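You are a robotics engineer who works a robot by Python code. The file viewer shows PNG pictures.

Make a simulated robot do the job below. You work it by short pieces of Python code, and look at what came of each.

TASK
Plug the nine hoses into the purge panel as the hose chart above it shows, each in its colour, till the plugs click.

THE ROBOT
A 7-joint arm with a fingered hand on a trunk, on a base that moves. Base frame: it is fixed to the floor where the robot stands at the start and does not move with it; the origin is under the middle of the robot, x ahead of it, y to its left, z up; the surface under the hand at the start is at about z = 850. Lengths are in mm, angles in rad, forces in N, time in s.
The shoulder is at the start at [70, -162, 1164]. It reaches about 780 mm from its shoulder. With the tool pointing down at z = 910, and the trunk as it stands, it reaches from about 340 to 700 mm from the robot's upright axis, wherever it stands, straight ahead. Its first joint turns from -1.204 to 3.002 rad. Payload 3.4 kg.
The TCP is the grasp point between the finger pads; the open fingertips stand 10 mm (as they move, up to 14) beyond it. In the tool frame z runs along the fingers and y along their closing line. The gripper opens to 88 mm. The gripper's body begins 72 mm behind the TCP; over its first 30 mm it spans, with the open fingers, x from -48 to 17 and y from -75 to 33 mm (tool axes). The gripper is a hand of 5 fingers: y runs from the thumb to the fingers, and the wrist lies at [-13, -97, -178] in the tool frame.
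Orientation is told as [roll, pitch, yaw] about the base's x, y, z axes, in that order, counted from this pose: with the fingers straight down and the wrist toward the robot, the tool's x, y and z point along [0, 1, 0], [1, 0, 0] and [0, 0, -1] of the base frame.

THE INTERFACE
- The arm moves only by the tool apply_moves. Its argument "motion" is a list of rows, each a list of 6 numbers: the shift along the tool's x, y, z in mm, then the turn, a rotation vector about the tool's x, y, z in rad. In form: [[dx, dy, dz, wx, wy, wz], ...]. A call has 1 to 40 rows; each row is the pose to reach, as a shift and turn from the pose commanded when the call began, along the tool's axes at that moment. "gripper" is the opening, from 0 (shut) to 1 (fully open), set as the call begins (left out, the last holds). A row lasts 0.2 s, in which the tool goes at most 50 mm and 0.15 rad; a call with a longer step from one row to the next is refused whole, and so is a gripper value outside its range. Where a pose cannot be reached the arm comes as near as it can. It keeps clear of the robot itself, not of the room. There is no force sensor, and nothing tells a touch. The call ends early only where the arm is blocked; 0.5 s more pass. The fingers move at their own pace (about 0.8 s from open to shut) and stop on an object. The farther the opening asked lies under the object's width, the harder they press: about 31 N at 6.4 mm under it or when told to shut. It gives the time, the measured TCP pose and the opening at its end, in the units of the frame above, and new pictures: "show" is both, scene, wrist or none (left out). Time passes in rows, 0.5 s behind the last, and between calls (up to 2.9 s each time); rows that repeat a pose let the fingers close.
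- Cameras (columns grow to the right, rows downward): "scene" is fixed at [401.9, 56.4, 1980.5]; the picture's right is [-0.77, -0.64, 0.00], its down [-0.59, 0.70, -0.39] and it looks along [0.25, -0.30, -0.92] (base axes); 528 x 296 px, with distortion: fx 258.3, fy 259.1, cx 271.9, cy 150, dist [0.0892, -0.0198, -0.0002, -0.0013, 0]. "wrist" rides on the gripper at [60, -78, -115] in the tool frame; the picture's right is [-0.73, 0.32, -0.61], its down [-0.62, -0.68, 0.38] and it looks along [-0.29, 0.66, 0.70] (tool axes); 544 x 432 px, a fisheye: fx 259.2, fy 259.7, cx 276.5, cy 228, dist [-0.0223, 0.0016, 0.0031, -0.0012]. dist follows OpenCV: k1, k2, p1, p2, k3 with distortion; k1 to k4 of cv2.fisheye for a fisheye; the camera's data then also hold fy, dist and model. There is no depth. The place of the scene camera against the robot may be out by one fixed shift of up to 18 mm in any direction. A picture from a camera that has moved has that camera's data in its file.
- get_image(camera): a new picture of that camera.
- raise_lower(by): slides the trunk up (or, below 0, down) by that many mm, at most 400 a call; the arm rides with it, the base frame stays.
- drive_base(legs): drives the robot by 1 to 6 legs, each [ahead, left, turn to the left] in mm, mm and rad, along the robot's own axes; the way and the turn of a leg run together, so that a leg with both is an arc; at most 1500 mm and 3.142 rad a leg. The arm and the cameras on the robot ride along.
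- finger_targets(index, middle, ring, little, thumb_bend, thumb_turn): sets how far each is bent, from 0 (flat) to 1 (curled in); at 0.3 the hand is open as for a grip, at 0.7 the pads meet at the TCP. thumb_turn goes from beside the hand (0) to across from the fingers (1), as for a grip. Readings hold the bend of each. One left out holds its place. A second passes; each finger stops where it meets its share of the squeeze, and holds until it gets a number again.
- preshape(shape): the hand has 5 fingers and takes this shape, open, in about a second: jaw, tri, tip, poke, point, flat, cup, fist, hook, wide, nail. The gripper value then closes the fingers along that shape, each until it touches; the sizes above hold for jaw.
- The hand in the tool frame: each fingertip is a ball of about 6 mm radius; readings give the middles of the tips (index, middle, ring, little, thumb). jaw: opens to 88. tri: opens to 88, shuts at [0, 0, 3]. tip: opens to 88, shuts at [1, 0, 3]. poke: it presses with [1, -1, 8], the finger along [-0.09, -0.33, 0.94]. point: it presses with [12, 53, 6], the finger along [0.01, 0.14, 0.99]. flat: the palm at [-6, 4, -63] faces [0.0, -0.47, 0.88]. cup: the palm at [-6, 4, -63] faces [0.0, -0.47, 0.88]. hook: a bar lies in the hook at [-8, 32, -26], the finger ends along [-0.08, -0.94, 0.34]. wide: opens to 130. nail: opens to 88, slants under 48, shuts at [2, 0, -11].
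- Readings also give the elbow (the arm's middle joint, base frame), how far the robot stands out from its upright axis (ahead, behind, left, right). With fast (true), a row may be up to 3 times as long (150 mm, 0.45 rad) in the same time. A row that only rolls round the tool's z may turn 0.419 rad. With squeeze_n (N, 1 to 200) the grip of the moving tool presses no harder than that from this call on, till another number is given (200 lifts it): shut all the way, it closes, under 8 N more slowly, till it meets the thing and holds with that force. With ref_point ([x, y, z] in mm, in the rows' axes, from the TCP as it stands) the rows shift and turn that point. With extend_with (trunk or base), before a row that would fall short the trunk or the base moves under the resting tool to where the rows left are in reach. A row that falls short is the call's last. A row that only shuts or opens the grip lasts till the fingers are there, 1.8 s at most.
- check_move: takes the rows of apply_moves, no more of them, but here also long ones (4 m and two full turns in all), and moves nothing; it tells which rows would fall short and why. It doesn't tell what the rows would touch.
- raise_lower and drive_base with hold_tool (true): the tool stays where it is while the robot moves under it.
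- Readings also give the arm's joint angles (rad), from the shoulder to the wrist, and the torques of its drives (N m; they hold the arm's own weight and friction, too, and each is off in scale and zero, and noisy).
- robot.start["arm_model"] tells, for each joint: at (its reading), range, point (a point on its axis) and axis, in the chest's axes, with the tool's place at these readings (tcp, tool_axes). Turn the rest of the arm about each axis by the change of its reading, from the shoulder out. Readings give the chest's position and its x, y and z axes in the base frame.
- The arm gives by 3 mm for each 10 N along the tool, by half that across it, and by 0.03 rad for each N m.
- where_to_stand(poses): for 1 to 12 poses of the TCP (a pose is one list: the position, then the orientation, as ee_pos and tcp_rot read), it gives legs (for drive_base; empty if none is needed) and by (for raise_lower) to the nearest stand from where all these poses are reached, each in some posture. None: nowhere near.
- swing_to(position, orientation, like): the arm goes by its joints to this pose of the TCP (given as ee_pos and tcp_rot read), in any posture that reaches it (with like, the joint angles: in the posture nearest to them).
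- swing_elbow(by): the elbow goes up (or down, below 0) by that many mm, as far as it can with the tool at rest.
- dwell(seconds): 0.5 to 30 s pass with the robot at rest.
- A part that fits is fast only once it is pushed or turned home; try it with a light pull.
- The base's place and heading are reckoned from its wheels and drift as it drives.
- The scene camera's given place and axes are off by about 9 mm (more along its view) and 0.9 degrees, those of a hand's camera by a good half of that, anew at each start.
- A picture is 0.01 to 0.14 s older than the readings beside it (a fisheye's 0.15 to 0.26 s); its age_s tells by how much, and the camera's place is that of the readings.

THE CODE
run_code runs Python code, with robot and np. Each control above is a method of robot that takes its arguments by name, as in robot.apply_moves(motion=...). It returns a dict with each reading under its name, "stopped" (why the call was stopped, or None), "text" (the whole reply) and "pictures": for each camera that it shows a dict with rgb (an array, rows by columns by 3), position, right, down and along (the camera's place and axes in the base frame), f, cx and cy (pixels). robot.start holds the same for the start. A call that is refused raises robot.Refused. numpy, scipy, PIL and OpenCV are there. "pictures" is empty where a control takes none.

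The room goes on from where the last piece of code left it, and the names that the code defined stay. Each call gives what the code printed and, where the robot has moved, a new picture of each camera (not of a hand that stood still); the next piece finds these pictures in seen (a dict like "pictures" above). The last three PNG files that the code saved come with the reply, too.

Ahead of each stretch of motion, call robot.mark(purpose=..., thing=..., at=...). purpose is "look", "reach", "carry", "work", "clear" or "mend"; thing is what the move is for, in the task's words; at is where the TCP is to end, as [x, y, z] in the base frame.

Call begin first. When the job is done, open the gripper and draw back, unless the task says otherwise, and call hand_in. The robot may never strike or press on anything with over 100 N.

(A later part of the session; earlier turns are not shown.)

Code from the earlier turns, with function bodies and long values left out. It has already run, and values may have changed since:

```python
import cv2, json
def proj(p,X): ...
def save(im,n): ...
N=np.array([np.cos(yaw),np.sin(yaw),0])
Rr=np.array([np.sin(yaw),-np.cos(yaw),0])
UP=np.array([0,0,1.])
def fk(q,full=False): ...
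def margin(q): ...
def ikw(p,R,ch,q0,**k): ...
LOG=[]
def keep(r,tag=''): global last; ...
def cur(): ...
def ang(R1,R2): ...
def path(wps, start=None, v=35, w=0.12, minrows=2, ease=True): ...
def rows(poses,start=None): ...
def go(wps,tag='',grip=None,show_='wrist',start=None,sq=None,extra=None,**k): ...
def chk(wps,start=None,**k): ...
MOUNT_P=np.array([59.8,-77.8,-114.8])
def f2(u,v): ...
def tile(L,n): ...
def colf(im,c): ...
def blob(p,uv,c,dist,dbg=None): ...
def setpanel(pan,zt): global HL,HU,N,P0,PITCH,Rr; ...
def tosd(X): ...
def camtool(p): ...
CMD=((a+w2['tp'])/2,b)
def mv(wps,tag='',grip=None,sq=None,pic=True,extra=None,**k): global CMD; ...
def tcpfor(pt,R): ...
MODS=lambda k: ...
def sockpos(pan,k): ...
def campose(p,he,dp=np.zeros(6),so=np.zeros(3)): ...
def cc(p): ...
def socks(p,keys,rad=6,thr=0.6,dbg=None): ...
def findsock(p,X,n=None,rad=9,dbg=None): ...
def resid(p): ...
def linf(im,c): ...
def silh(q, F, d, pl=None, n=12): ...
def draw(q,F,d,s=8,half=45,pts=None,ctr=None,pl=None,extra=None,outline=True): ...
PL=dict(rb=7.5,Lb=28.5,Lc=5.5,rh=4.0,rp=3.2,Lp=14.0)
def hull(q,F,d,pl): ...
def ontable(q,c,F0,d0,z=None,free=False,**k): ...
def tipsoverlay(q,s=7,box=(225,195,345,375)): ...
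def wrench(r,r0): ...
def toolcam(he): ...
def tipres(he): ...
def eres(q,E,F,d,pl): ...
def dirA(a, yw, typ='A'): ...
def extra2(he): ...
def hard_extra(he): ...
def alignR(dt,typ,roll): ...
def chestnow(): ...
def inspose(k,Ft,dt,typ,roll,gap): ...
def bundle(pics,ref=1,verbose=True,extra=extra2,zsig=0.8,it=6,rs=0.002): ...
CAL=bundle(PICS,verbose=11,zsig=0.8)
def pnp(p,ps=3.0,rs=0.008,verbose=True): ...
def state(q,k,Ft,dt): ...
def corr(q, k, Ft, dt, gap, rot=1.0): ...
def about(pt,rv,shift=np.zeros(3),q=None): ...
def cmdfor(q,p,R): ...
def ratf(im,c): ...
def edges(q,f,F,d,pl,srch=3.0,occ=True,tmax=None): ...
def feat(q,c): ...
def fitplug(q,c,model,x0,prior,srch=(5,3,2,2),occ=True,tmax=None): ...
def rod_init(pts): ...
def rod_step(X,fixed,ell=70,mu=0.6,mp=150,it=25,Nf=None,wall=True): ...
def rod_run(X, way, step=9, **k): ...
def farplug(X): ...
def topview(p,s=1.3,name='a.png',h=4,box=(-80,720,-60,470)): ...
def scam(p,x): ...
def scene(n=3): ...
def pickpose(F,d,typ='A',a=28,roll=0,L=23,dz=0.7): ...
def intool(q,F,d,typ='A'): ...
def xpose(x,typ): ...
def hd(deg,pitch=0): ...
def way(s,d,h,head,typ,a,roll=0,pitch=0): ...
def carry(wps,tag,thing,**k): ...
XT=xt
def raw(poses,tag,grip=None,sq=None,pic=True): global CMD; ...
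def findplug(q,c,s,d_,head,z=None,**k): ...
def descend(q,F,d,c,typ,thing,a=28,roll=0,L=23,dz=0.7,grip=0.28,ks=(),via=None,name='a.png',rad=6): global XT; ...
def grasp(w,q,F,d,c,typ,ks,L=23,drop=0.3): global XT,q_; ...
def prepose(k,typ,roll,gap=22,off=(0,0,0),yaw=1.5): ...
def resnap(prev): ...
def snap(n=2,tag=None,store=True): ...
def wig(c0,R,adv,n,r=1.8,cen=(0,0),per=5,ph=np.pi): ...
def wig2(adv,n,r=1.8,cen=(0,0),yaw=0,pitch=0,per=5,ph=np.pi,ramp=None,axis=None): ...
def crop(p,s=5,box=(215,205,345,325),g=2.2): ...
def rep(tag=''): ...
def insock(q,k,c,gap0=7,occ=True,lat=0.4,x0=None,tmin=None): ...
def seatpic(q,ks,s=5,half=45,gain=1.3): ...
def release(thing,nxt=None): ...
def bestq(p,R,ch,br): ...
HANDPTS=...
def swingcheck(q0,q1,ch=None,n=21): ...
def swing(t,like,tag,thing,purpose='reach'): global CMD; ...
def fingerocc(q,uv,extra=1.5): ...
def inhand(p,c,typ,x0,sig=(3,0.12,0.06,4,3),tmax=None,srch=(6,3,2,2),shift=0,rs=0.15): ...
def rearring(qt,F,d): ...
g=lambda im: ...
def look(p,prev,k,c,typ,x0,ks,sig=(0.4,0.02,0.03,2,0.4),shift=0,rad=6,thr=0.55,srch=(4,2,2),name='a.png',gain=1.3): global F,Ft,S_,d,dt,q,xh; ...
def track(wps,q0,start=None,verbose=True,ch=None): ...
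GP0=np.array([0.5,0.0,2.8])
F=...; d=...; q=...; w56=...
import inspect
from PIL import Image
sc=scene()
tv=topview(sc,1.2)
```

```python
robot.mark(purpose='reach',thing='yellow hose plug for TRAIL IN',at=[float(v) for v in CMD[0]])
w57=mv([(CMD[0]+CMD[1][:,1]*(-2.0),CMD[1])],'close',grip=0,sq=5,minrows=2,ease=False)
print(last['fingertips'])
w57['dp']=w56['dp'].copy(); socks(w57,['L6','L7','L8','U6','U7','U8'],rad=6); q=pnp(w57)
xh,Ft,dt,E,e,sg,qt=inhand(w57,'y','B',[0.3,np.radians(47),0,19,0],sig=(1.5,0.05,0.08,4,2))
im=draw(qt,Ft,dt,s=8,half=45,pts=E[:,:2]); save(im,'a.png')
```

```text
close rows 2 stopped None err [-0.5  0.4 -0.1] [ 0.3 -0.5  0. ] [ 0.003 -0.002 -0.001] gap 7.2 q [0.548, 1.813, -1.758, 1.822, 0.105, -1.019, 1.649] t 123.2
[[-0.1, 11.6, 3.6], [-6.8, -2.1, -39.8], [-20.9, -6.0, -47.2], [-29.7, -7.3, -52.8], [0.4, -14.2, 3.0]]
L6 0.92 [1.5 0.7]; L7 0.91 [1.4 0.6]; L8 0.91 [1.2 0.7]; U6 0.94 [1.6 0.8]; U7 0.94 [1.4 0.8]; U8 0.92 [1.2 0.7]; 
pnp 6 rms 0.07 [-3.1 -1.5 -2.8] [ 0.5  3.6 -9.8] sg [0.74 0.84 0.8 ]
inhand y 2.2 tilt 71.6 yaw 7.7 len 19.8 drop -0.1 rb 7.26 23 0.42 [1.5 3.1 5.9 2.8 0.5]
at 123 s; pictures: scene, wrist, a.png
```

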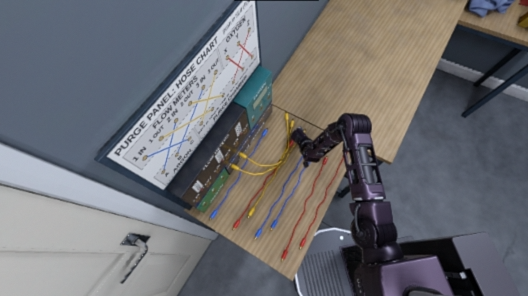

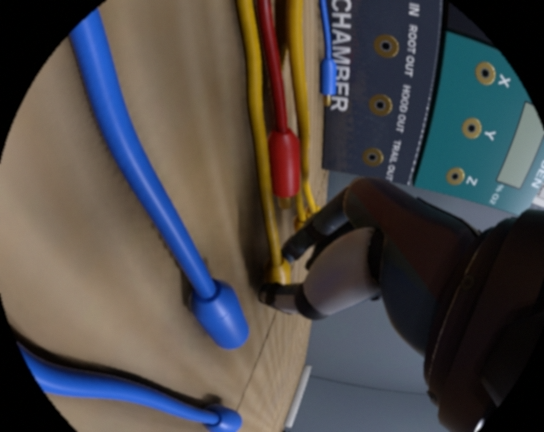

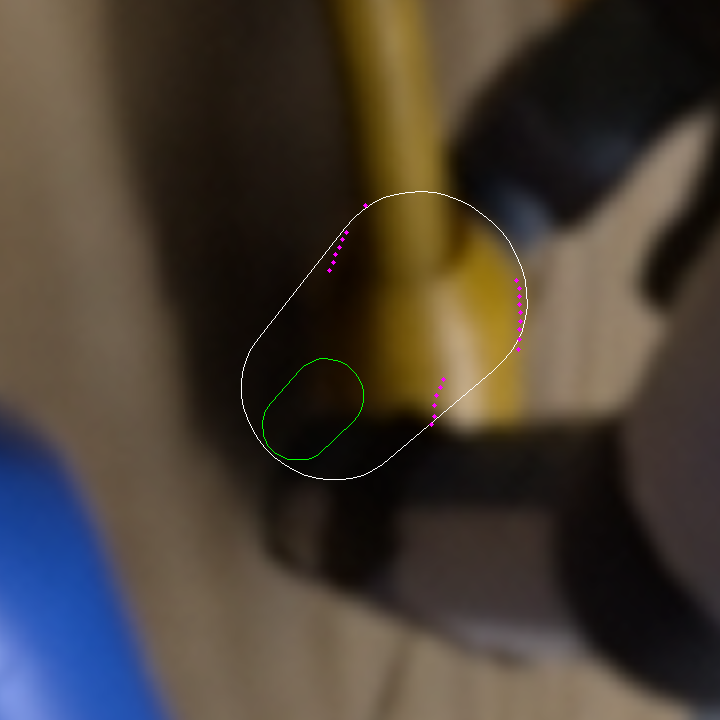

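```python
for t,r in LOG[-40:]:
    print(t, r['finger_gap'], r['fingertips'][0], r['fingertips'][4], r.get('finger bends'), r['clock'])
print(last['text'])
def g(im,gm=0.6): return (255*(im/255.)**gm).astype(np.uint8)
a=cv2.resize(g(w56['rgb'][220:340,220:340]),None,fx=6,fy=6,interpolation=cv2.INTER_CUBIC)
b=cv2.resize(g(w57['rgb'][220:340,220:340]),None,fx=6,fy=6,interpolation=cv2.INTER_CUBIC)
save(np.hstack([a,b]),'a.png')
```

```text
drop 32.7 [-0.3, 26.2, 4.8] [-0.3, -23.0, 2.9] None 44.4
down y1 22.7 [-0.4, 18.3, 4.4] [0.3, -19.7, 2.8] None 45.6
close y1 12.6 [0.3, 10.8, 3.5] [-0.6, -14.6, 3.2] None 46.7
squeeze y1 11.3 [1.7, 10.0, 3.5] [-0.2, -11.9, 2.3] None 47.5
pre L4 9.0 [1.7, 10.0, 3.5] [1.6, -11.3, 2.1] None 53.0
near L4 10.7 [1.7, 10.0, 3.5] [1.6, -12.1, 2.1] None 54.1
enter L4 9.9 [1.7, 10.0, 3.5] [-2.3, -11.1, 1.9] None 55.6
push L4 9.4 [-0.2, 10.5, 3.6] [-2.3, -9.7, 1.0] None 56.8
wiggle L4 10.5 [-0.2, 10.5, 3.6] [-1.2, -8.7, 1.3] None 58.9
wiggle2 L4 11.3 [-0.5, 13.4, 2.7] [-2.7, -7.5, 0.0] None 61.4
pull L4 10.3 [0.5, 11.3, 2.7] [1.1, -9.3, 1.0] None 62.4
open L4 27.3 [-0.1, 19.5, 3.4] [-0.1, -19.5, 3.0] None 63.4
pre y2 27.8 [0.4, 18.7, 2.8] [-0.1, -19.5, 3.0] None 66.9
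down 27.2 [-0.3, 18.0, 2.6] [-0.3, -19.0, 2.1] None 68.5
close 13.8 [-0.4, 12.0, 3.1] [1.4, -13.9, 3.3] None 69.3
pre L3 10.4 [3.8, 9.2, 3.2] [3.5, -11.1, 1.9] None 73.3
near L3 10.4 [1.0, 9.6, 3.6] [3.5, -12.1, 1.8] None 74.9
ease 11.1 [1.0, 9.6, 3.6] [1.7, -12.2, 2.6] None 75.9
enter L3 10.7 [1.3, 11.6, 2.7] [0.8, -12.7, 1.8] None 77.4
push L3 10.6 [-0.6, 13.0, 3.3] [-7.3, -7.2, 0.1] None 80.3
wiggle L3 11.1 [0.9, 14.6, 2.8] [-7.7, -5.4, -0.3] None 82.2
unload 11.3 [-0.4, 13.7, 2.8] [-4.3, -7.1, -0.1] None 83.0
slide back 10.8 [1.1, 10.8, 4.8] [-0.7, -11.6, 1.9] None 84.0
push2 L3 9.9 [0.2, 14.3, 2.8] [-10.1, -5.0, -1.0] None 86.4
unload 10.0 [0.8, 13.0, 3.2] [-6.2, -6.4, -0.6] None 87.1
behind 22.4 [0.4, 17.3, 2.6] [0.6, -17.6, 3.1] None 88.6
fork L3 5.7 [-0.1, 11.1, 4.2] [-0.9, -12.4, 3.2] None 91.7
squeeze 5.0 [1.1, 9.9, 3.7] [-2.5, -10.1, 1.9] None 92.5
push3 L3 6.6 [0.2, 13.9, 4.2] [-4.1, -6.7, 0.8] None 94.3
push4 L3 6.9 [0.2, 13.9, 4.2] [-1.7, -6.2, 1.0] None 96.5
pull L3 7.0 [1.4, 14.1, 3.4] [-4.1, -5.9, 1.1] None 97.7
open 14.8 [1.6, 17.3, 4.3] [-3.7, -9.9, 0.3] None 98.3
retreat 25.8 [0.3, 19.7, 4.6] [0.5, -19.3, 3.4] None 101.3
pre y3 25.8 [0.3, 19.7, 4.6] [0.5, -19.3, 3.4] None 104.2
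down 25.8 [0.3, 19.7, 4.6] [0.5, -19.3, 3.4] None 106.6
close 7.5 [1.0, 8.7, 3.7] [-0.9, -12.8, 2.8] None 108.2
pre L5 0.1 [2.1, 0.8, 3.1] [-6.0, -2.1, 1.8] None 111.9
pre y3b 25.9 [-0.7, 18.8, 3.6] [0.3, -20.1, 2.7] None 120.9
down 25.9 [-0.7, 18.8, 3.6] [0.3, -20.1, 2.7] None 122.2
close 7.2 [-0.1, 11.6, 3.6] [0.4, -14.2, 3.0] None 123.2
clock: 123.2
ee_pos: [653.9, -425.3, 858.5]
tcp_rot: [-0.817, -0.003, 0.18]
finger_gap: 7.2
shape: tip
bend: [0.62, 0.93, 0.95, 0.96, 0.65, 1.0]
fingertips: [[-0.1, 11.6, 3.6], [-6.8, -2.1, -39.8], [-20.9, -6.0, -47.2], [-29.7, -7.3, -52.8], [0.4, -14.2, 3.0]]
joint angles: [0.548, 1.813, -1.758, 1.822, 0.105, -1.019, 1.649]
joint torques: [-0.41, 11.1, 1.65, -0.01, -0.1, 0.04, 0.0]
elbow: [459.7, -377.1, 1235.6]
joints allow a turn about the tool's z of: [0.524, -2.269]
trunk travel left (down, up): [-685.0, 255.0]
robot x, y, heading: [68.0, -118.0, 0.894]
stands out: [261.0, 261.0, 261.0, 673.0]
chest position: [70.3, -118.8, 1198.1]
chest axes: [[0.6265, 0.7794, 0.0003], [-0.7794, 0.6265, 0.0023], [0.0016, -0.0017, 1.0]]
at 123 s; pictures: a.png
```

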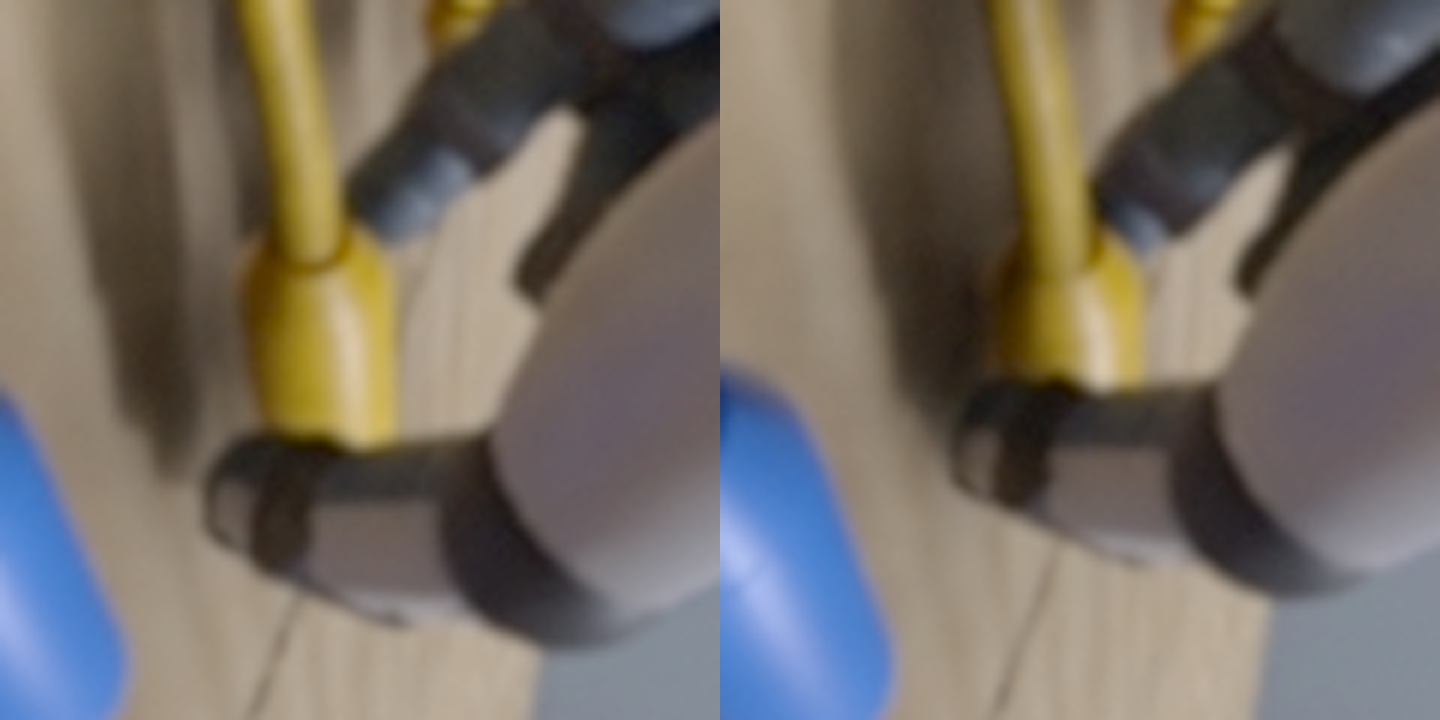

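```python
r=robot.get_image(camera='wrist'); print(r['text'][:900])
w58=resnap(w57); socks(w58,['L6','L7','L8','U6','U7','U8'],rad=6); q8=pnp(w58)
q6=cc(w56); print(w56['dp'].round(4), tosd(q6['tp']).round(1), tosd(q8['tp']).round(1), tosd(q6['tp']+q6['tR']@GP0).round(1), tosd(q8['tp']+q8['tR']@GP0).round(1))
a=cv2.resize(g(w56['rgb'][220:340,220:340],0.5),None,fx=6,fy=6,interpolation=cv2.INTER_CUBIC)
b=cv2.resize(g(w58['rgb'][220:340,220:340],0.5),None,fx=6,fy=6,interpolation=cv2.INTER_CUBIC)
save(np.hstack([a,b]),'a.png')
```

```text
taken
L6 0.93 [-0.   0.2]; L7 0.91 [-0.  -0.1]; L8 0.92 [-0.1 -0. ]; U6 0.94 [0.1 0. ]; U7 0.94 [ 0.1 -0.1]; U8 0.92 [ 0.  -0.1]; 
pnp 6 rms 0.07 [-3.1 -1.5 -2.8] [ 0.4  3.6 -9.8] sg [0.74 0.84 0.8 ]
[-3.571 -2.102 -1.406 -0.     0.002 -0.009] [500.9 185.5   9. ] [500.8 186.6   6.4] [502.6 185.5   6.7] [502.5 186.6   4.1]
at 123 s; pictures: a.png
```

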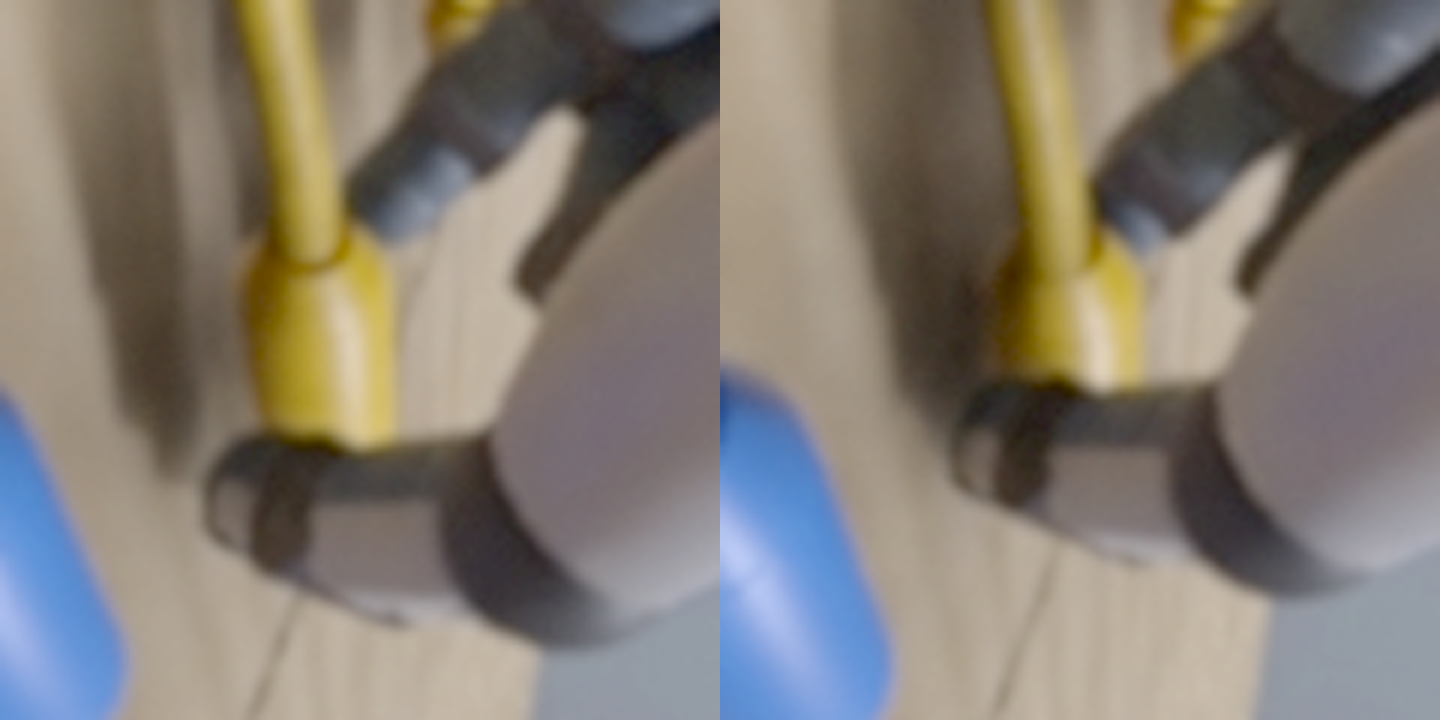

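```python
def tipdraw(p,x,typ,tips=None,s=8,half=45,gm=0.5):
    qt=toolcam(CAL['he']); qt['rgb']=g(p['rgb'],gm); F,d=xpose(x,typ); c=proj(qt,np.array([0.5,-2,2.8]))[0]
    im=draw(qt,F,d,s=s,half=half,ctr=c,extra=rearring(qt,F,d)[::3]); tips=np.array(p['tips'] if tips is None else tips)
    for i in (0,4):
        X=tips[i]; u=proj(qt,X)[0]; v=X-qt['position']; e=np.cross(v,[0,0,1.]); e/=np.linalg.norm(e); e2=np.cross(v,e); e2/=np.linalg.norm(e2)
        th=np.linspace(0,2*np.pi,30); U=((proj(qt,X+6*(np.outer(np.cos(th),e)+np.outer(np.sin(th),e2)))-(c-half))*s).round().astype(np.int32)
        cv2.polylines(im,[U],True,(255,80,80),1)
    return im
save(np.hstack([tipdraw(w56,XT,'B'),tipdraw(w58,[-1.3,np.radians(47),0,19.5,-3],'B')]),'a.png')
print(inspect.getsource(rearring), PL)
```

```text
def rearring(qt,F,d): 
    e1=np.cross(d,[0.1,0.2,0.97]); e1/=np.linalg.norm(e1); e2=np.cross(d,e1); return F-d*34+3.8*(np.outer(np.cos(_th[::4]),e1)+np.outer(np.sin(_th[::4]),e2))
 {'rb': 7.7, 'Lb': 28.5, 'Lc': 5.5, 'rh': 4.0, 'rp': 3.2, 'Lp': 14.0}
at 123 s; pictures: a.png
```

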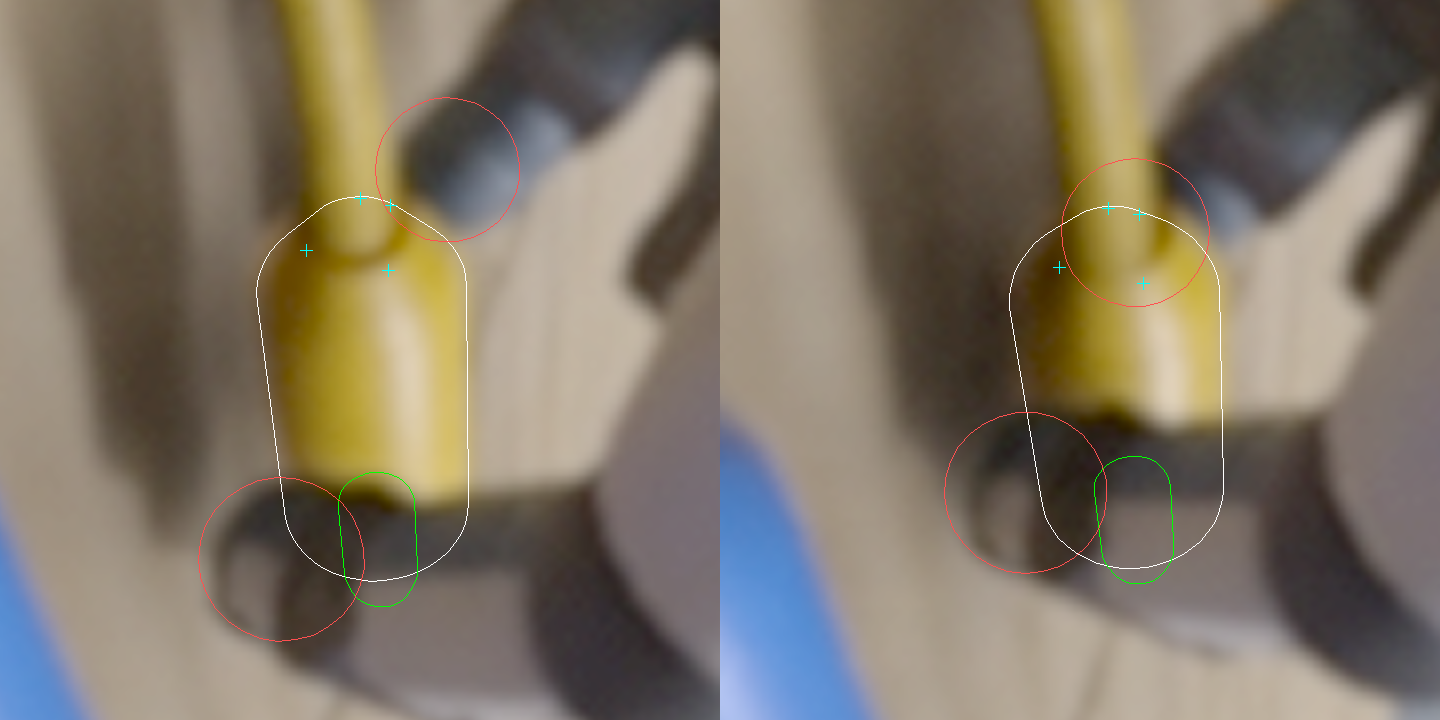

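```python
robot.mark(purpose='carry',thing='yellow hose plug for TRAIL IN',at=[float(v) for v in way(326,60,60,0,'B',47,-50)[0]])
w59=mv([(CMD[0]+UP*14,CMD[1]),way(492,208,45,-86,'B',47)],'lift y3',sq=10,v=20,w=0.1)
print(last['fingertips'])
save(np.hstack([tipdraw(w58,[-1.3,np.radians(47),0,19.5,-3],'B'),tipdraw(w59,[-1.3,np.radians(47),0,19.5,-3],'B')]),'a.png')
```

```text
lift y3 rows 4 stopped None err [-0.5  0.5  0.7] [-0.2  0.3 -1.3] [ 0.004 -0.002 -0.003] gap 7.8 q [0.541, 1.962, -1.759, 2.021, 0.021, -1.051, 1.649] t 124.7
[[1.0, 10.1, 4.4], [-6.8, -2.5, -47.9], [-21.7, -5.5, -53.3], [-30.2, -5.6, -57.7], [0.1, -12.7, 2.2]]
at 125 s; pictures: scene, wrist, a.png
```

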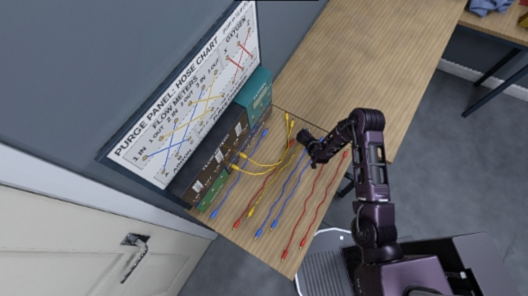

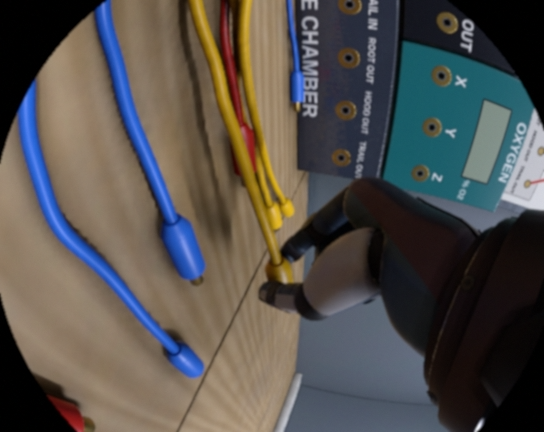

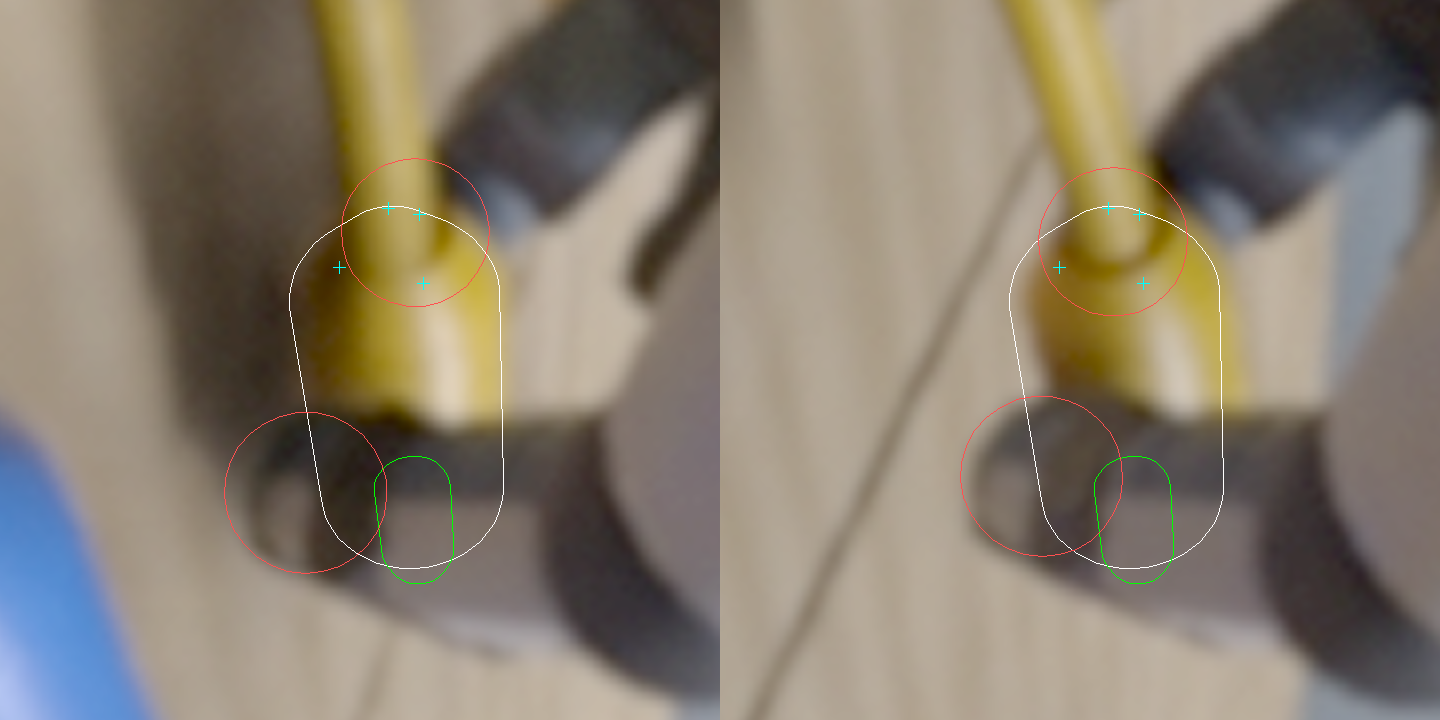

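```python
xh,Ft,dt,E,e,sg,qt=inhand(w59,'y','B',[-1.0,np.radians(42),0,19.5,-4.7],sig=(1,0.15,0.08,3,2),srch=(3,2,2))
qt['rgb']=g(w59['rgb'],0.5); im=draw(qt,Ft,dt,s=8,half=45,pts=E[:,:2],extra=rearring(qt,Ft,dt))
w60=snap()
save(np.hstack([im,tipdraw(w60,xh,'B')]),'a.png')
```

```text
inhand y -0.6 tilt 43.6 yaw 2.9 len 19.2 drop -4.4 rb 7.61 48 0.09 [0.8 2.  4.  1.4 0.4]
at 125 s; pictures: a.png
```

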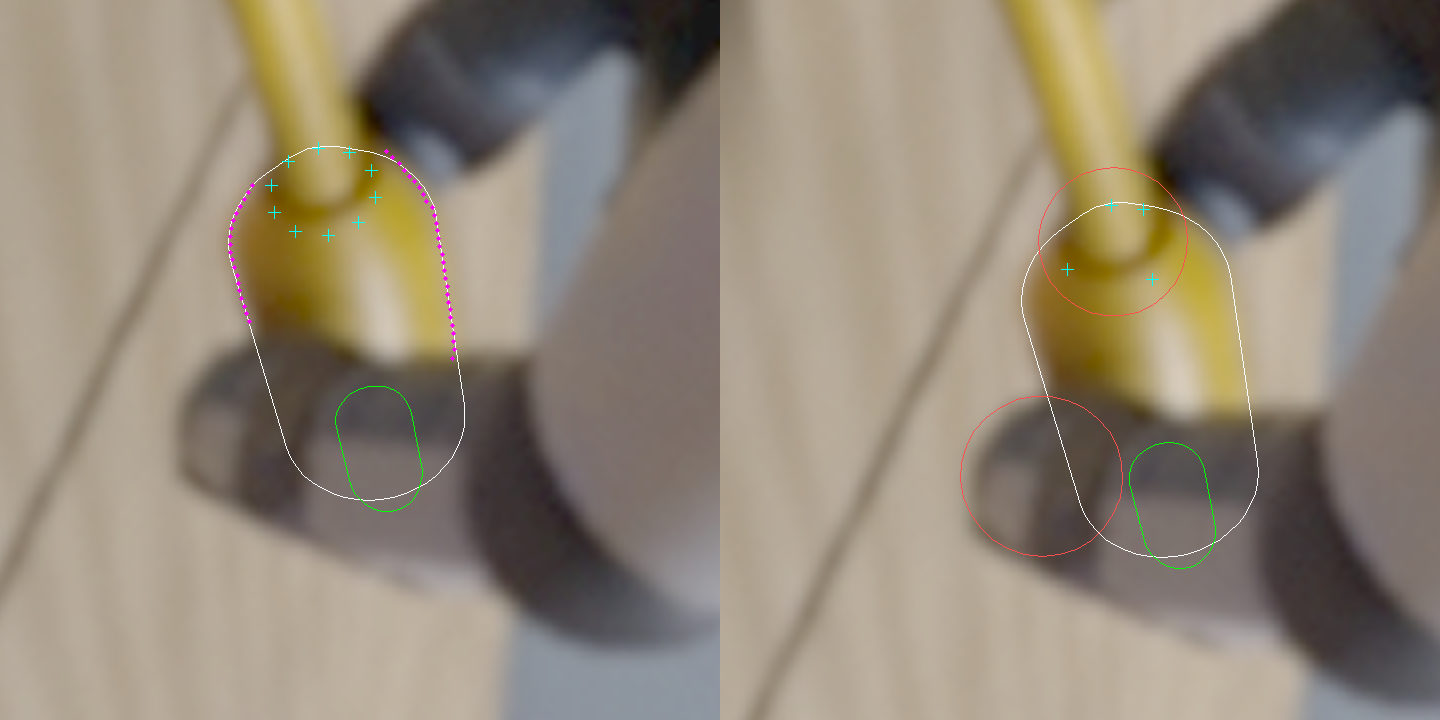

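```python
XT=xh.copy(); XT[2]=0.0; XT[0]=-1.0
Ft,dt=xpose(XT,'B')
for roll in (-50,-35,-20):
    t=inspose('L5',Ft,dt,'B',roll,27)
    wps=[way(450,255,85,-65,'B',45,roll*0.4),way(365,190,105,-25,'B',44,roll*0.85),way(326,100,75,-3,'B',44,roll),t]
    Q=track(wps+[inspose('L5',Ft,dt,'B',roll,-12)],last['joint angles'])
    P=tosd(t[0]+HANDPTS@t[1].T); print(roll,'hand min d',P[:,1].min().round(1),'min h',P[:,2].min().round(1),'s range',P[:,0].min().round(),P[:,0].max().round(),'cam',tosd(t[0]+t[1]@MOUNT_P).round(),'wrist',tosd(t[0]+t[1]@np.array([-13,-97,-178])).round())
print(tosd(np.array([68,-118,850.])), tosd(sockpos(CAL['pan'],'L5')))
```

```text
end [-0.85  2.16 -0.43  1.49  0.37 -0.12  0.28] margin 0.2 max step 0.15 J6 -1.01 -0.12 err 0.0
-50 hand min d 26.8 min h 35.2 s range 223.0 355.0 cam [341. 170. 143.] wrist [280. 161. 219.]
end [-0.57  1.94 -0.47  1.43 -0.27  0.07  0.78] margin 0.2 max step 0.18 J6 -1.01 0.07 err 0.0
-35 hand min d 26.8 min h 41.5 s range 238.0 380.0 cam [363. 170. 135.] wrist [323. 161. 225.]
end [ 0.91  1.67 -1.52  1.32 -0.75  0.36  1.01] margin 0.21 max step 0.16 J6 -1.02 0.36 err 0.0
-20 hand min d 26.8 min h 45.7 s range 258.0 411.0 cam [381. 170. 122.] wrist [366. 161. 219.]
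[ 94.871 707.479   0.533] [322.51   -0.     58.202]
at 125 s; pictures: none, as the robot has not moved
```

```python
print(HANDPTS.round().astype(int).tolist())
def clearance(t,ks):
    P=t[0]+HANDPTS@t[1].T; out={}
    for k in ks:
        S=sockpos(CAL['pan'],k); L=np.array([S-N*u-UP*(max(0,u-40)**2/400) for u in range(0,130,5)])
        D=np.linalg.norm(P[:,None]-L[None],axis=2); i,j=np.unravel_index(D.argmin(),D.shape); out[k]=(round(D.min()),HANDPTS[i].round().tolist(),int(j*5))
    return out
for roll in (-60,-50,-40,-30,-20,0,20):
    t=inspose('L5',Ft,dt,'B',roll,0); print(roll,clearance(t,['L4']))
    wps=[way(450,255,85,-65,'B',45,roll*0.4),way(365,190,105,-25,'B',44,roll*0.85),way(326,100,75,-3,'B',44,roll),inspose('L5',Ft,dt,'B',roll,27)]
    Q=track(wps+[inspose('L5',Ft,dt,'B',roll,-10)],last['joint angles'])
print([ (j['range']) for j in robot.start['arm_model']['joints']] if 'joints' in robot.start['arm_model'] else robot.start['arm_model'])
```

```text
[[0, 20, 5], [0, -20, 5], [20, 40, -40], [-48, 40, -30], [-48, 0, -20], [0, -50, -50], [80, -100, -135], [75, -65, -105], [50, -100, -110], [-13, -50, -200], [-13, -140, -160], [35, -97, -178], [-60, -97, -178], [20, 30, -100], [-48, 30, -100]]
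-60 {'L4': (9, [-48.0, 40.0, -30.0], 5)}
end [-0.91  2.17 -0.32  1.52  0.81 -0.33 -0.23] margin 0.21 max step 0.15 J6 -1.01 -0.33 err 0.0
-50 {'L4': (4, [-48.0, 40.0, -30.0], 5)}
end [-0.84  2.16 -0.43  1.5   0.37 -0.13  0.28] margin 0.2 max step 0.15 J6 -1.01 -0.13 err 0.0
-40 {'L4': (14, [-48.0, 40.0, -30.0], 5)}
end [-0.68  2.03 -0.46  1.47 -0.06 -0.01  0.64] margin 0.2 max step 0.15 J6 -1.01 -0.01 err 0.0
-30 {'L4': (24, [20.0, 40.0, -40.0], 65)}
end [-0.35  1.83 -0.56  1.41 -0.52  0.14  0.95] margin 0.2 max step 0.23 J6 -1.02 0.14 err 0.1
-20 {'L4': (22, [20.0, 40.0, -40.0], 65)}
end [ 0.91  1.68 -1.52  1.33 -0.76  0.35  1.01] margin 0.21 max step 0.17 J6 -1.02 0.35 err 0.0
0 {'L4': (28, [20.0, 40.0, -40.0], 60)}
end [-0.82  1.85 -0.51  1.12 -2.06 -0.85  3.  ] margin 0.0 max step 0.73 J6 -1.04 -0.56 err 0.3
20 {'L4': (41, [20.0, 40.0, -40.0], 60)}
end [-1.15  1.82 -0.37  1.05 -1.76 -1.23  3.  ] margin 0.0 max step 1.2 J6 -1.3 -0.92 err 17.4
{'at': [-0.12811, 2.14571, 0.43022, 1.87344, -1.27339, 1.0664, -2.58047], 'range': [[-1.15192, 2.96706], [-0.40143, 2.56563], [-2.56563, 2.56563], [0.03491, 2.51327], [-2.86234, 2.86234], [-1.41372, 1.41372], [-3.00197, 3.00197]], 'point': [[69.8, -92.6, 0.2], [69.8, -159.2, 0.4], [76.2, -236.9, 50.5], [118.2, -411.6, 174.1], [201.8, -393.5, 195.7], [358.5, -310.7, 206.2], [391.6, -310.8, 162.3]], 'axis': [[0.0, -1.0, 0.0021], [-0.9918, 0.0003, 0.1276], [0.0694, -0.8381, 0.541], [-0.3164, 0.4959, 0.8087], [0.8824, 0.4668, 0.0591], [-0.4256, 0.8455, -0.3225], [0.6019, -0.0016, -0.7985]], 'slides': [False, False, False, False, False, False, False], 'tcp': [455.4, -298.5, 28.4], 'tool_axes': [[-0.0008, 1.0, -0.0026], [1.0, 0.0008, 0.0002], [0.0002, -0.0026, -1.0]]}
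at 125 s; pictures: none, as the robot has not moved
```

```python
q0=np.array(last['joint angles']); ch=chestnow()
def jpath(q0,q1,n=9):
    for u in np.linspace(0,1,n):
        p,R=fk(q0+(q1-q0)*u)[:2]; p=ch[1]@p+ch[0]; R=ch[1]@R; d_=R@dt
        print(tosd(p).round(), 'head',round(np.degrees(np.arctan2(d_@-Rr,d_@N))),'pitch',round(np.degrees(np.arcsin(d_[2]))),'minh',tosd(p+HANDPTS@R.T)[:,2].min().round())
for roll in (-20,-10,0,15):
    t=inspose('L5',Ft,dt,'B',roll,27)
    for seed in ([0.9,1.68,-1.52,1.5,-0.76,0.35,1.0],[0.5,1.8,-1.5,1.6,-1.2,0.6,1.3]):
        qq=np.array(seed,float)
        for _ in range(6): qq,e,er=ikw(t[0],t[1],ch,qq,wreg=0.03,wlim=0.03)
        print(roll,qq.round(2),round(e,2),round(margin(qq),2))
t=inspose('L5',Ft,dt,'B',-10,27); qq=np.array([0.9,1.68,-1.52,1.5,-0.76,0.35,1.0])
for _ in range(6): qq,e,er=ikw(t[0],t[1],ch,qq,wreg=0.03,wlim=0.03)
jpath(q0,qq)
```

```text
-20 [ 0.86  1.78 -1.54  1.53 -0.77  0.24  1.05] 0.0 0.78
-20 [ 0.93  1.78 -1.6   1.53 -0.84  0.25  1.11] 0.0 0.78
-10 [ 1.28  1.8  -1.9   1.44 -0.35  0.37  0.65] 0.0 0.66
-10 [ 1.37  1.8  -1.97  1.44 -0.44  0.38  0.72] 0.0 0.6
0 [ 1.45  1.79 -2.1   1.33  0.01  0.52  0.38] 0.0 0.47
0 [ 1.55  1.8  -2.15  1.33 -0.07  0.52  0.44] 0.01 0.41
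15 [ 1.06  1.67 -2.02  1.14  0.68  0.89  0.05] 0.0 0.52
15 [ 0.83  1.66 -1.82  1.14  0.73  0.91  0.02] 0.0 0.51
[489. 209.  49.] head -86 pitch 3 minh 45.0
[468. 181.  35.] head -77 pitch 0 minh 30.0
[445. 154.  26.] head -67 pitch -2 minh 21.0
[422. 129.  23.] head -56 pitch -4 minh 17.0
[400. 107.  23.] head -45 pitch -5 minh 17.0
[378.  87.  27.] head -34 pitch -5 minh 21.0
[357.  71.  34.] head -23 pitch -4 minh 28.0
[339.  58.  44.] head -11 pitch -2 minh 38.0
[322.  48.  56.] head 0 pitch 0 minh 49.0
at 125 s; pictures: none, as the robot has not moved
```

```python
roll=-8
t=inspose('L5',Ft,dt,'B',roll,27); mid=way(468,228,112,-77,'B',45,0)
Q=track([mid],last['joint angles']); qm=Q[-1]
qq=np.array([0.9,1.75,-1.65,1.45,-0.1,0.4,0.5])
for _ in range(6): qq,e,er=ikw(t[0],t[1],ch,qq,wreg=0.03,wlim=0.03)
print(qq.round(2)); jpath(qm,qq)
track([inspose('L5',Ft,dt,'B',roll,-10)],qq,start=t); QL5=qq.copy()
```

```text
end [ 0.52  2.23 -1.71  2.24 -0.11 -0.92  1.61] margin 0.27 max step 0.09 J6 -1.02 -0.92 err 0.0
[ 1.01  1.78 -1.74  1.42  0.01  0.38  0.37]
[466. 228. 114.] head -77 pitch 1 minh 111.0
[459. 208.  91.] head -69 pitch 0 minh 86.0
[447. 186.  72.] head -61 pitch -2 minh 66.0
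[433. 163.  57.] head -52 pitch -4 minh 50.0
[415. 140.  47.] head -42 pitch -6 minh 39.0
[395. 116.  41.] head -32 pitch -6 minh 33.0
[372.  92.  41.] head -21 pitch -6 minh 33.0
[348.  69.  46.] head -11 pitch -4 minh 39.0
[322.  48.  56.] head 0 pitch 0 minh 50.0
end [ 0.99  1.67 -1.67  1.21 -0.07  0.48  0.47] margin 0.84 max step 0.11 J6 0.43 0.48 err 0.0
at 125 s; pictures: none, as the robot has not moved
```

```python
mid=way(440,228,118,-64,'B',45,0); Q=track([way(474,222,85,-79,'B',46),mid],last['joint angles']); jpath(Q[-1],QL5,5)
r=carry([way(474,222,85,-79,'B',46),mid],'up y3','yellow hose plug for TRAIL IN',v=35,w=0.12,pic=False)
print(last['finger_gap'],last['fingertips'][0],last['fingertips'][4])
if last['finger_gap']>5 and abs(last['joint angles'][5])>0.3:
    w61=swing(t,QL5,'pre L5','yellow hose plug for TRAIL IN','carry')
    print(last['finger_gap'],last['fingertips'][0],last['fingertips'][4]); FREE=last
    Image.fromarray(g(w61['rgb'],0.8)).resize((1088,864),Image.LANCZOS).save('a.png')
```

```text
end [ 0.53  2.27 -1.76  2.3  -0.38 -0.85  1.64] margin 0.22 max step 0.09 J6 -1.02 -0.85 err 0.0
[439. 229. 120.] head -64 pitch 1 minh 117.0
[435. 193.  76.] head -51 pitch -1 minh 69.0
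[412. 149.  47.] head -36 pitch -5 minh 39.0
[373.  99.  39.] head -19 pitch -6 minh 31.0
[322.  48.  56.] head 0 pitch 0 minh 50.0
up y3 rows 6 stopped None err [-0.  -2.   2.1] None [ 0.003  0.003 -0.   ] gap 6.7 q [0.557, 2.283, -1.766, 2.299, -0.36, -0.829, 1.614] t 126.5
6.7 [0.9, 3.9, 1.8] [0.5, -6.0, 1.2]
pre L5 None [ 1.1 -0.1 -0.4] 0.003 [1.175, 1.785, -1.845, 1.419, -0.143, 0.387, 0.494] [69.4, -119.3, 1199.2] 129.5
0.4 [1.5, 3.3, 2.4] [0.4, -6.5, 1.7]
at 130 s; pictures: scene, wrist, a.png
```

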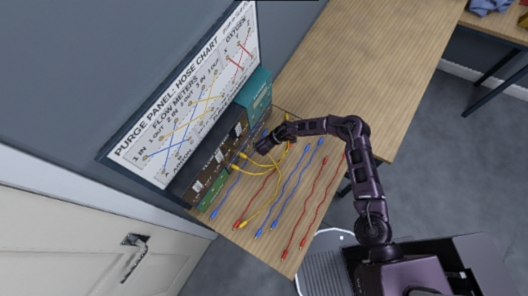

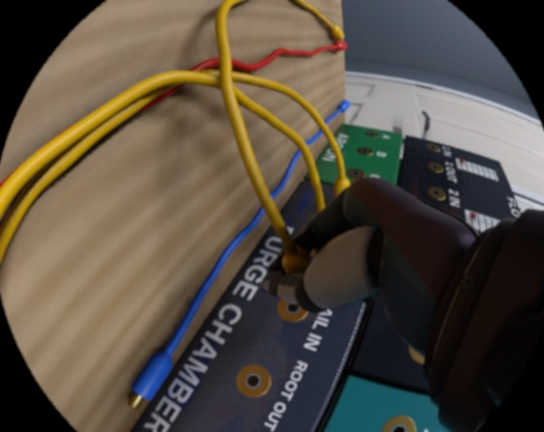

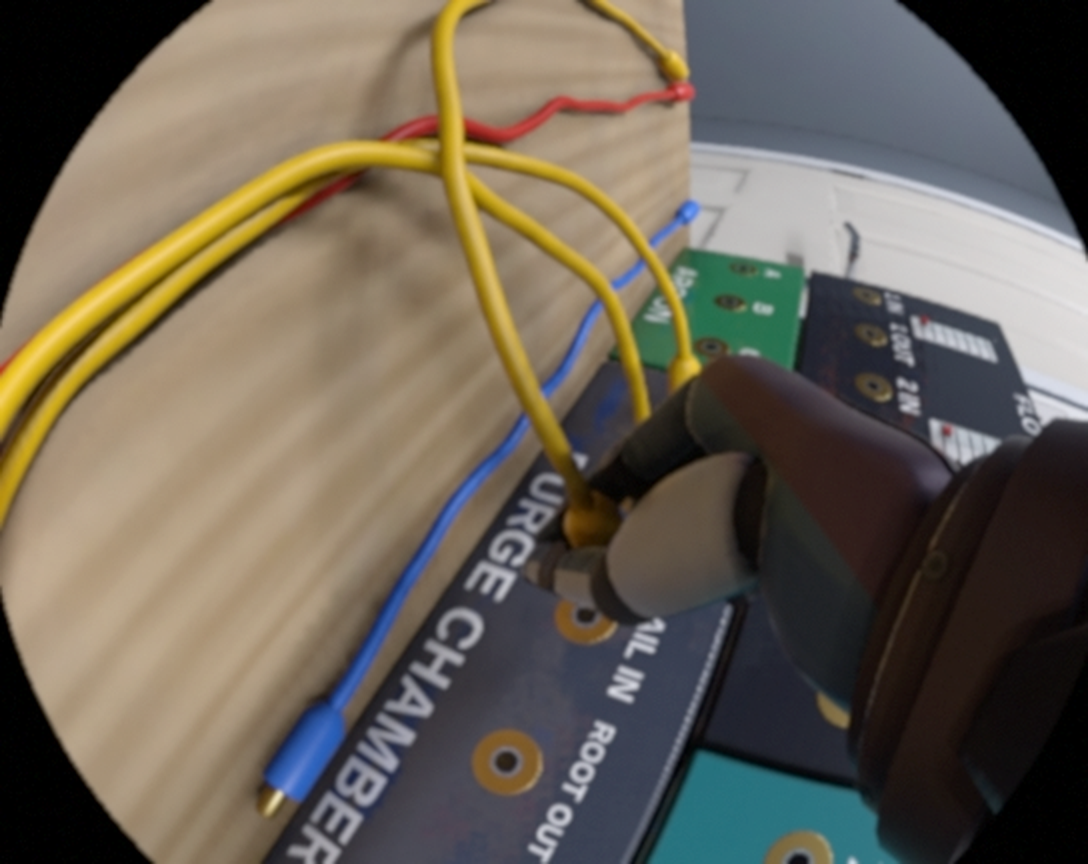

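```python
w61=snap(); w61['obs']={}; w61['cmd']=CMD
ims=[robot.get_image(camera='wrist')['pictures']['wrist']['rgb'].astype(float) for _ in range(6)]
av=np.mean(ims,0); 
def zoom(av,box,s,gm=0.5,gain=1.0):
    x0,y0,x1,y1=box; return cv2.resize(np.clip(255*(gain*av[y0:y1,x0:x1]/255.)**gm,0,255).astype(np.uint8),None,fx=s,fy=s,interpolation=cv2.INTER_CUBIC)
save(zoom(av,(230,190,370,330),8,0.55,1.8),'a.png')
print(last['fingertips'],last['bend'])
w61['rgb']=av.round().astype(np.uint8)
```

```text
[[1.5, 3.3, 2.4], [-6.8, -2.5, -47.9], [-21.1, -3.6, -53.0], [-31.1, -4.5, -58.7], [0.4, -6.5, 1.7]] [0.7, 1.0, 1.0, 1.0, 0.69, 1.0]
at 130 s; pictures: a.png
```

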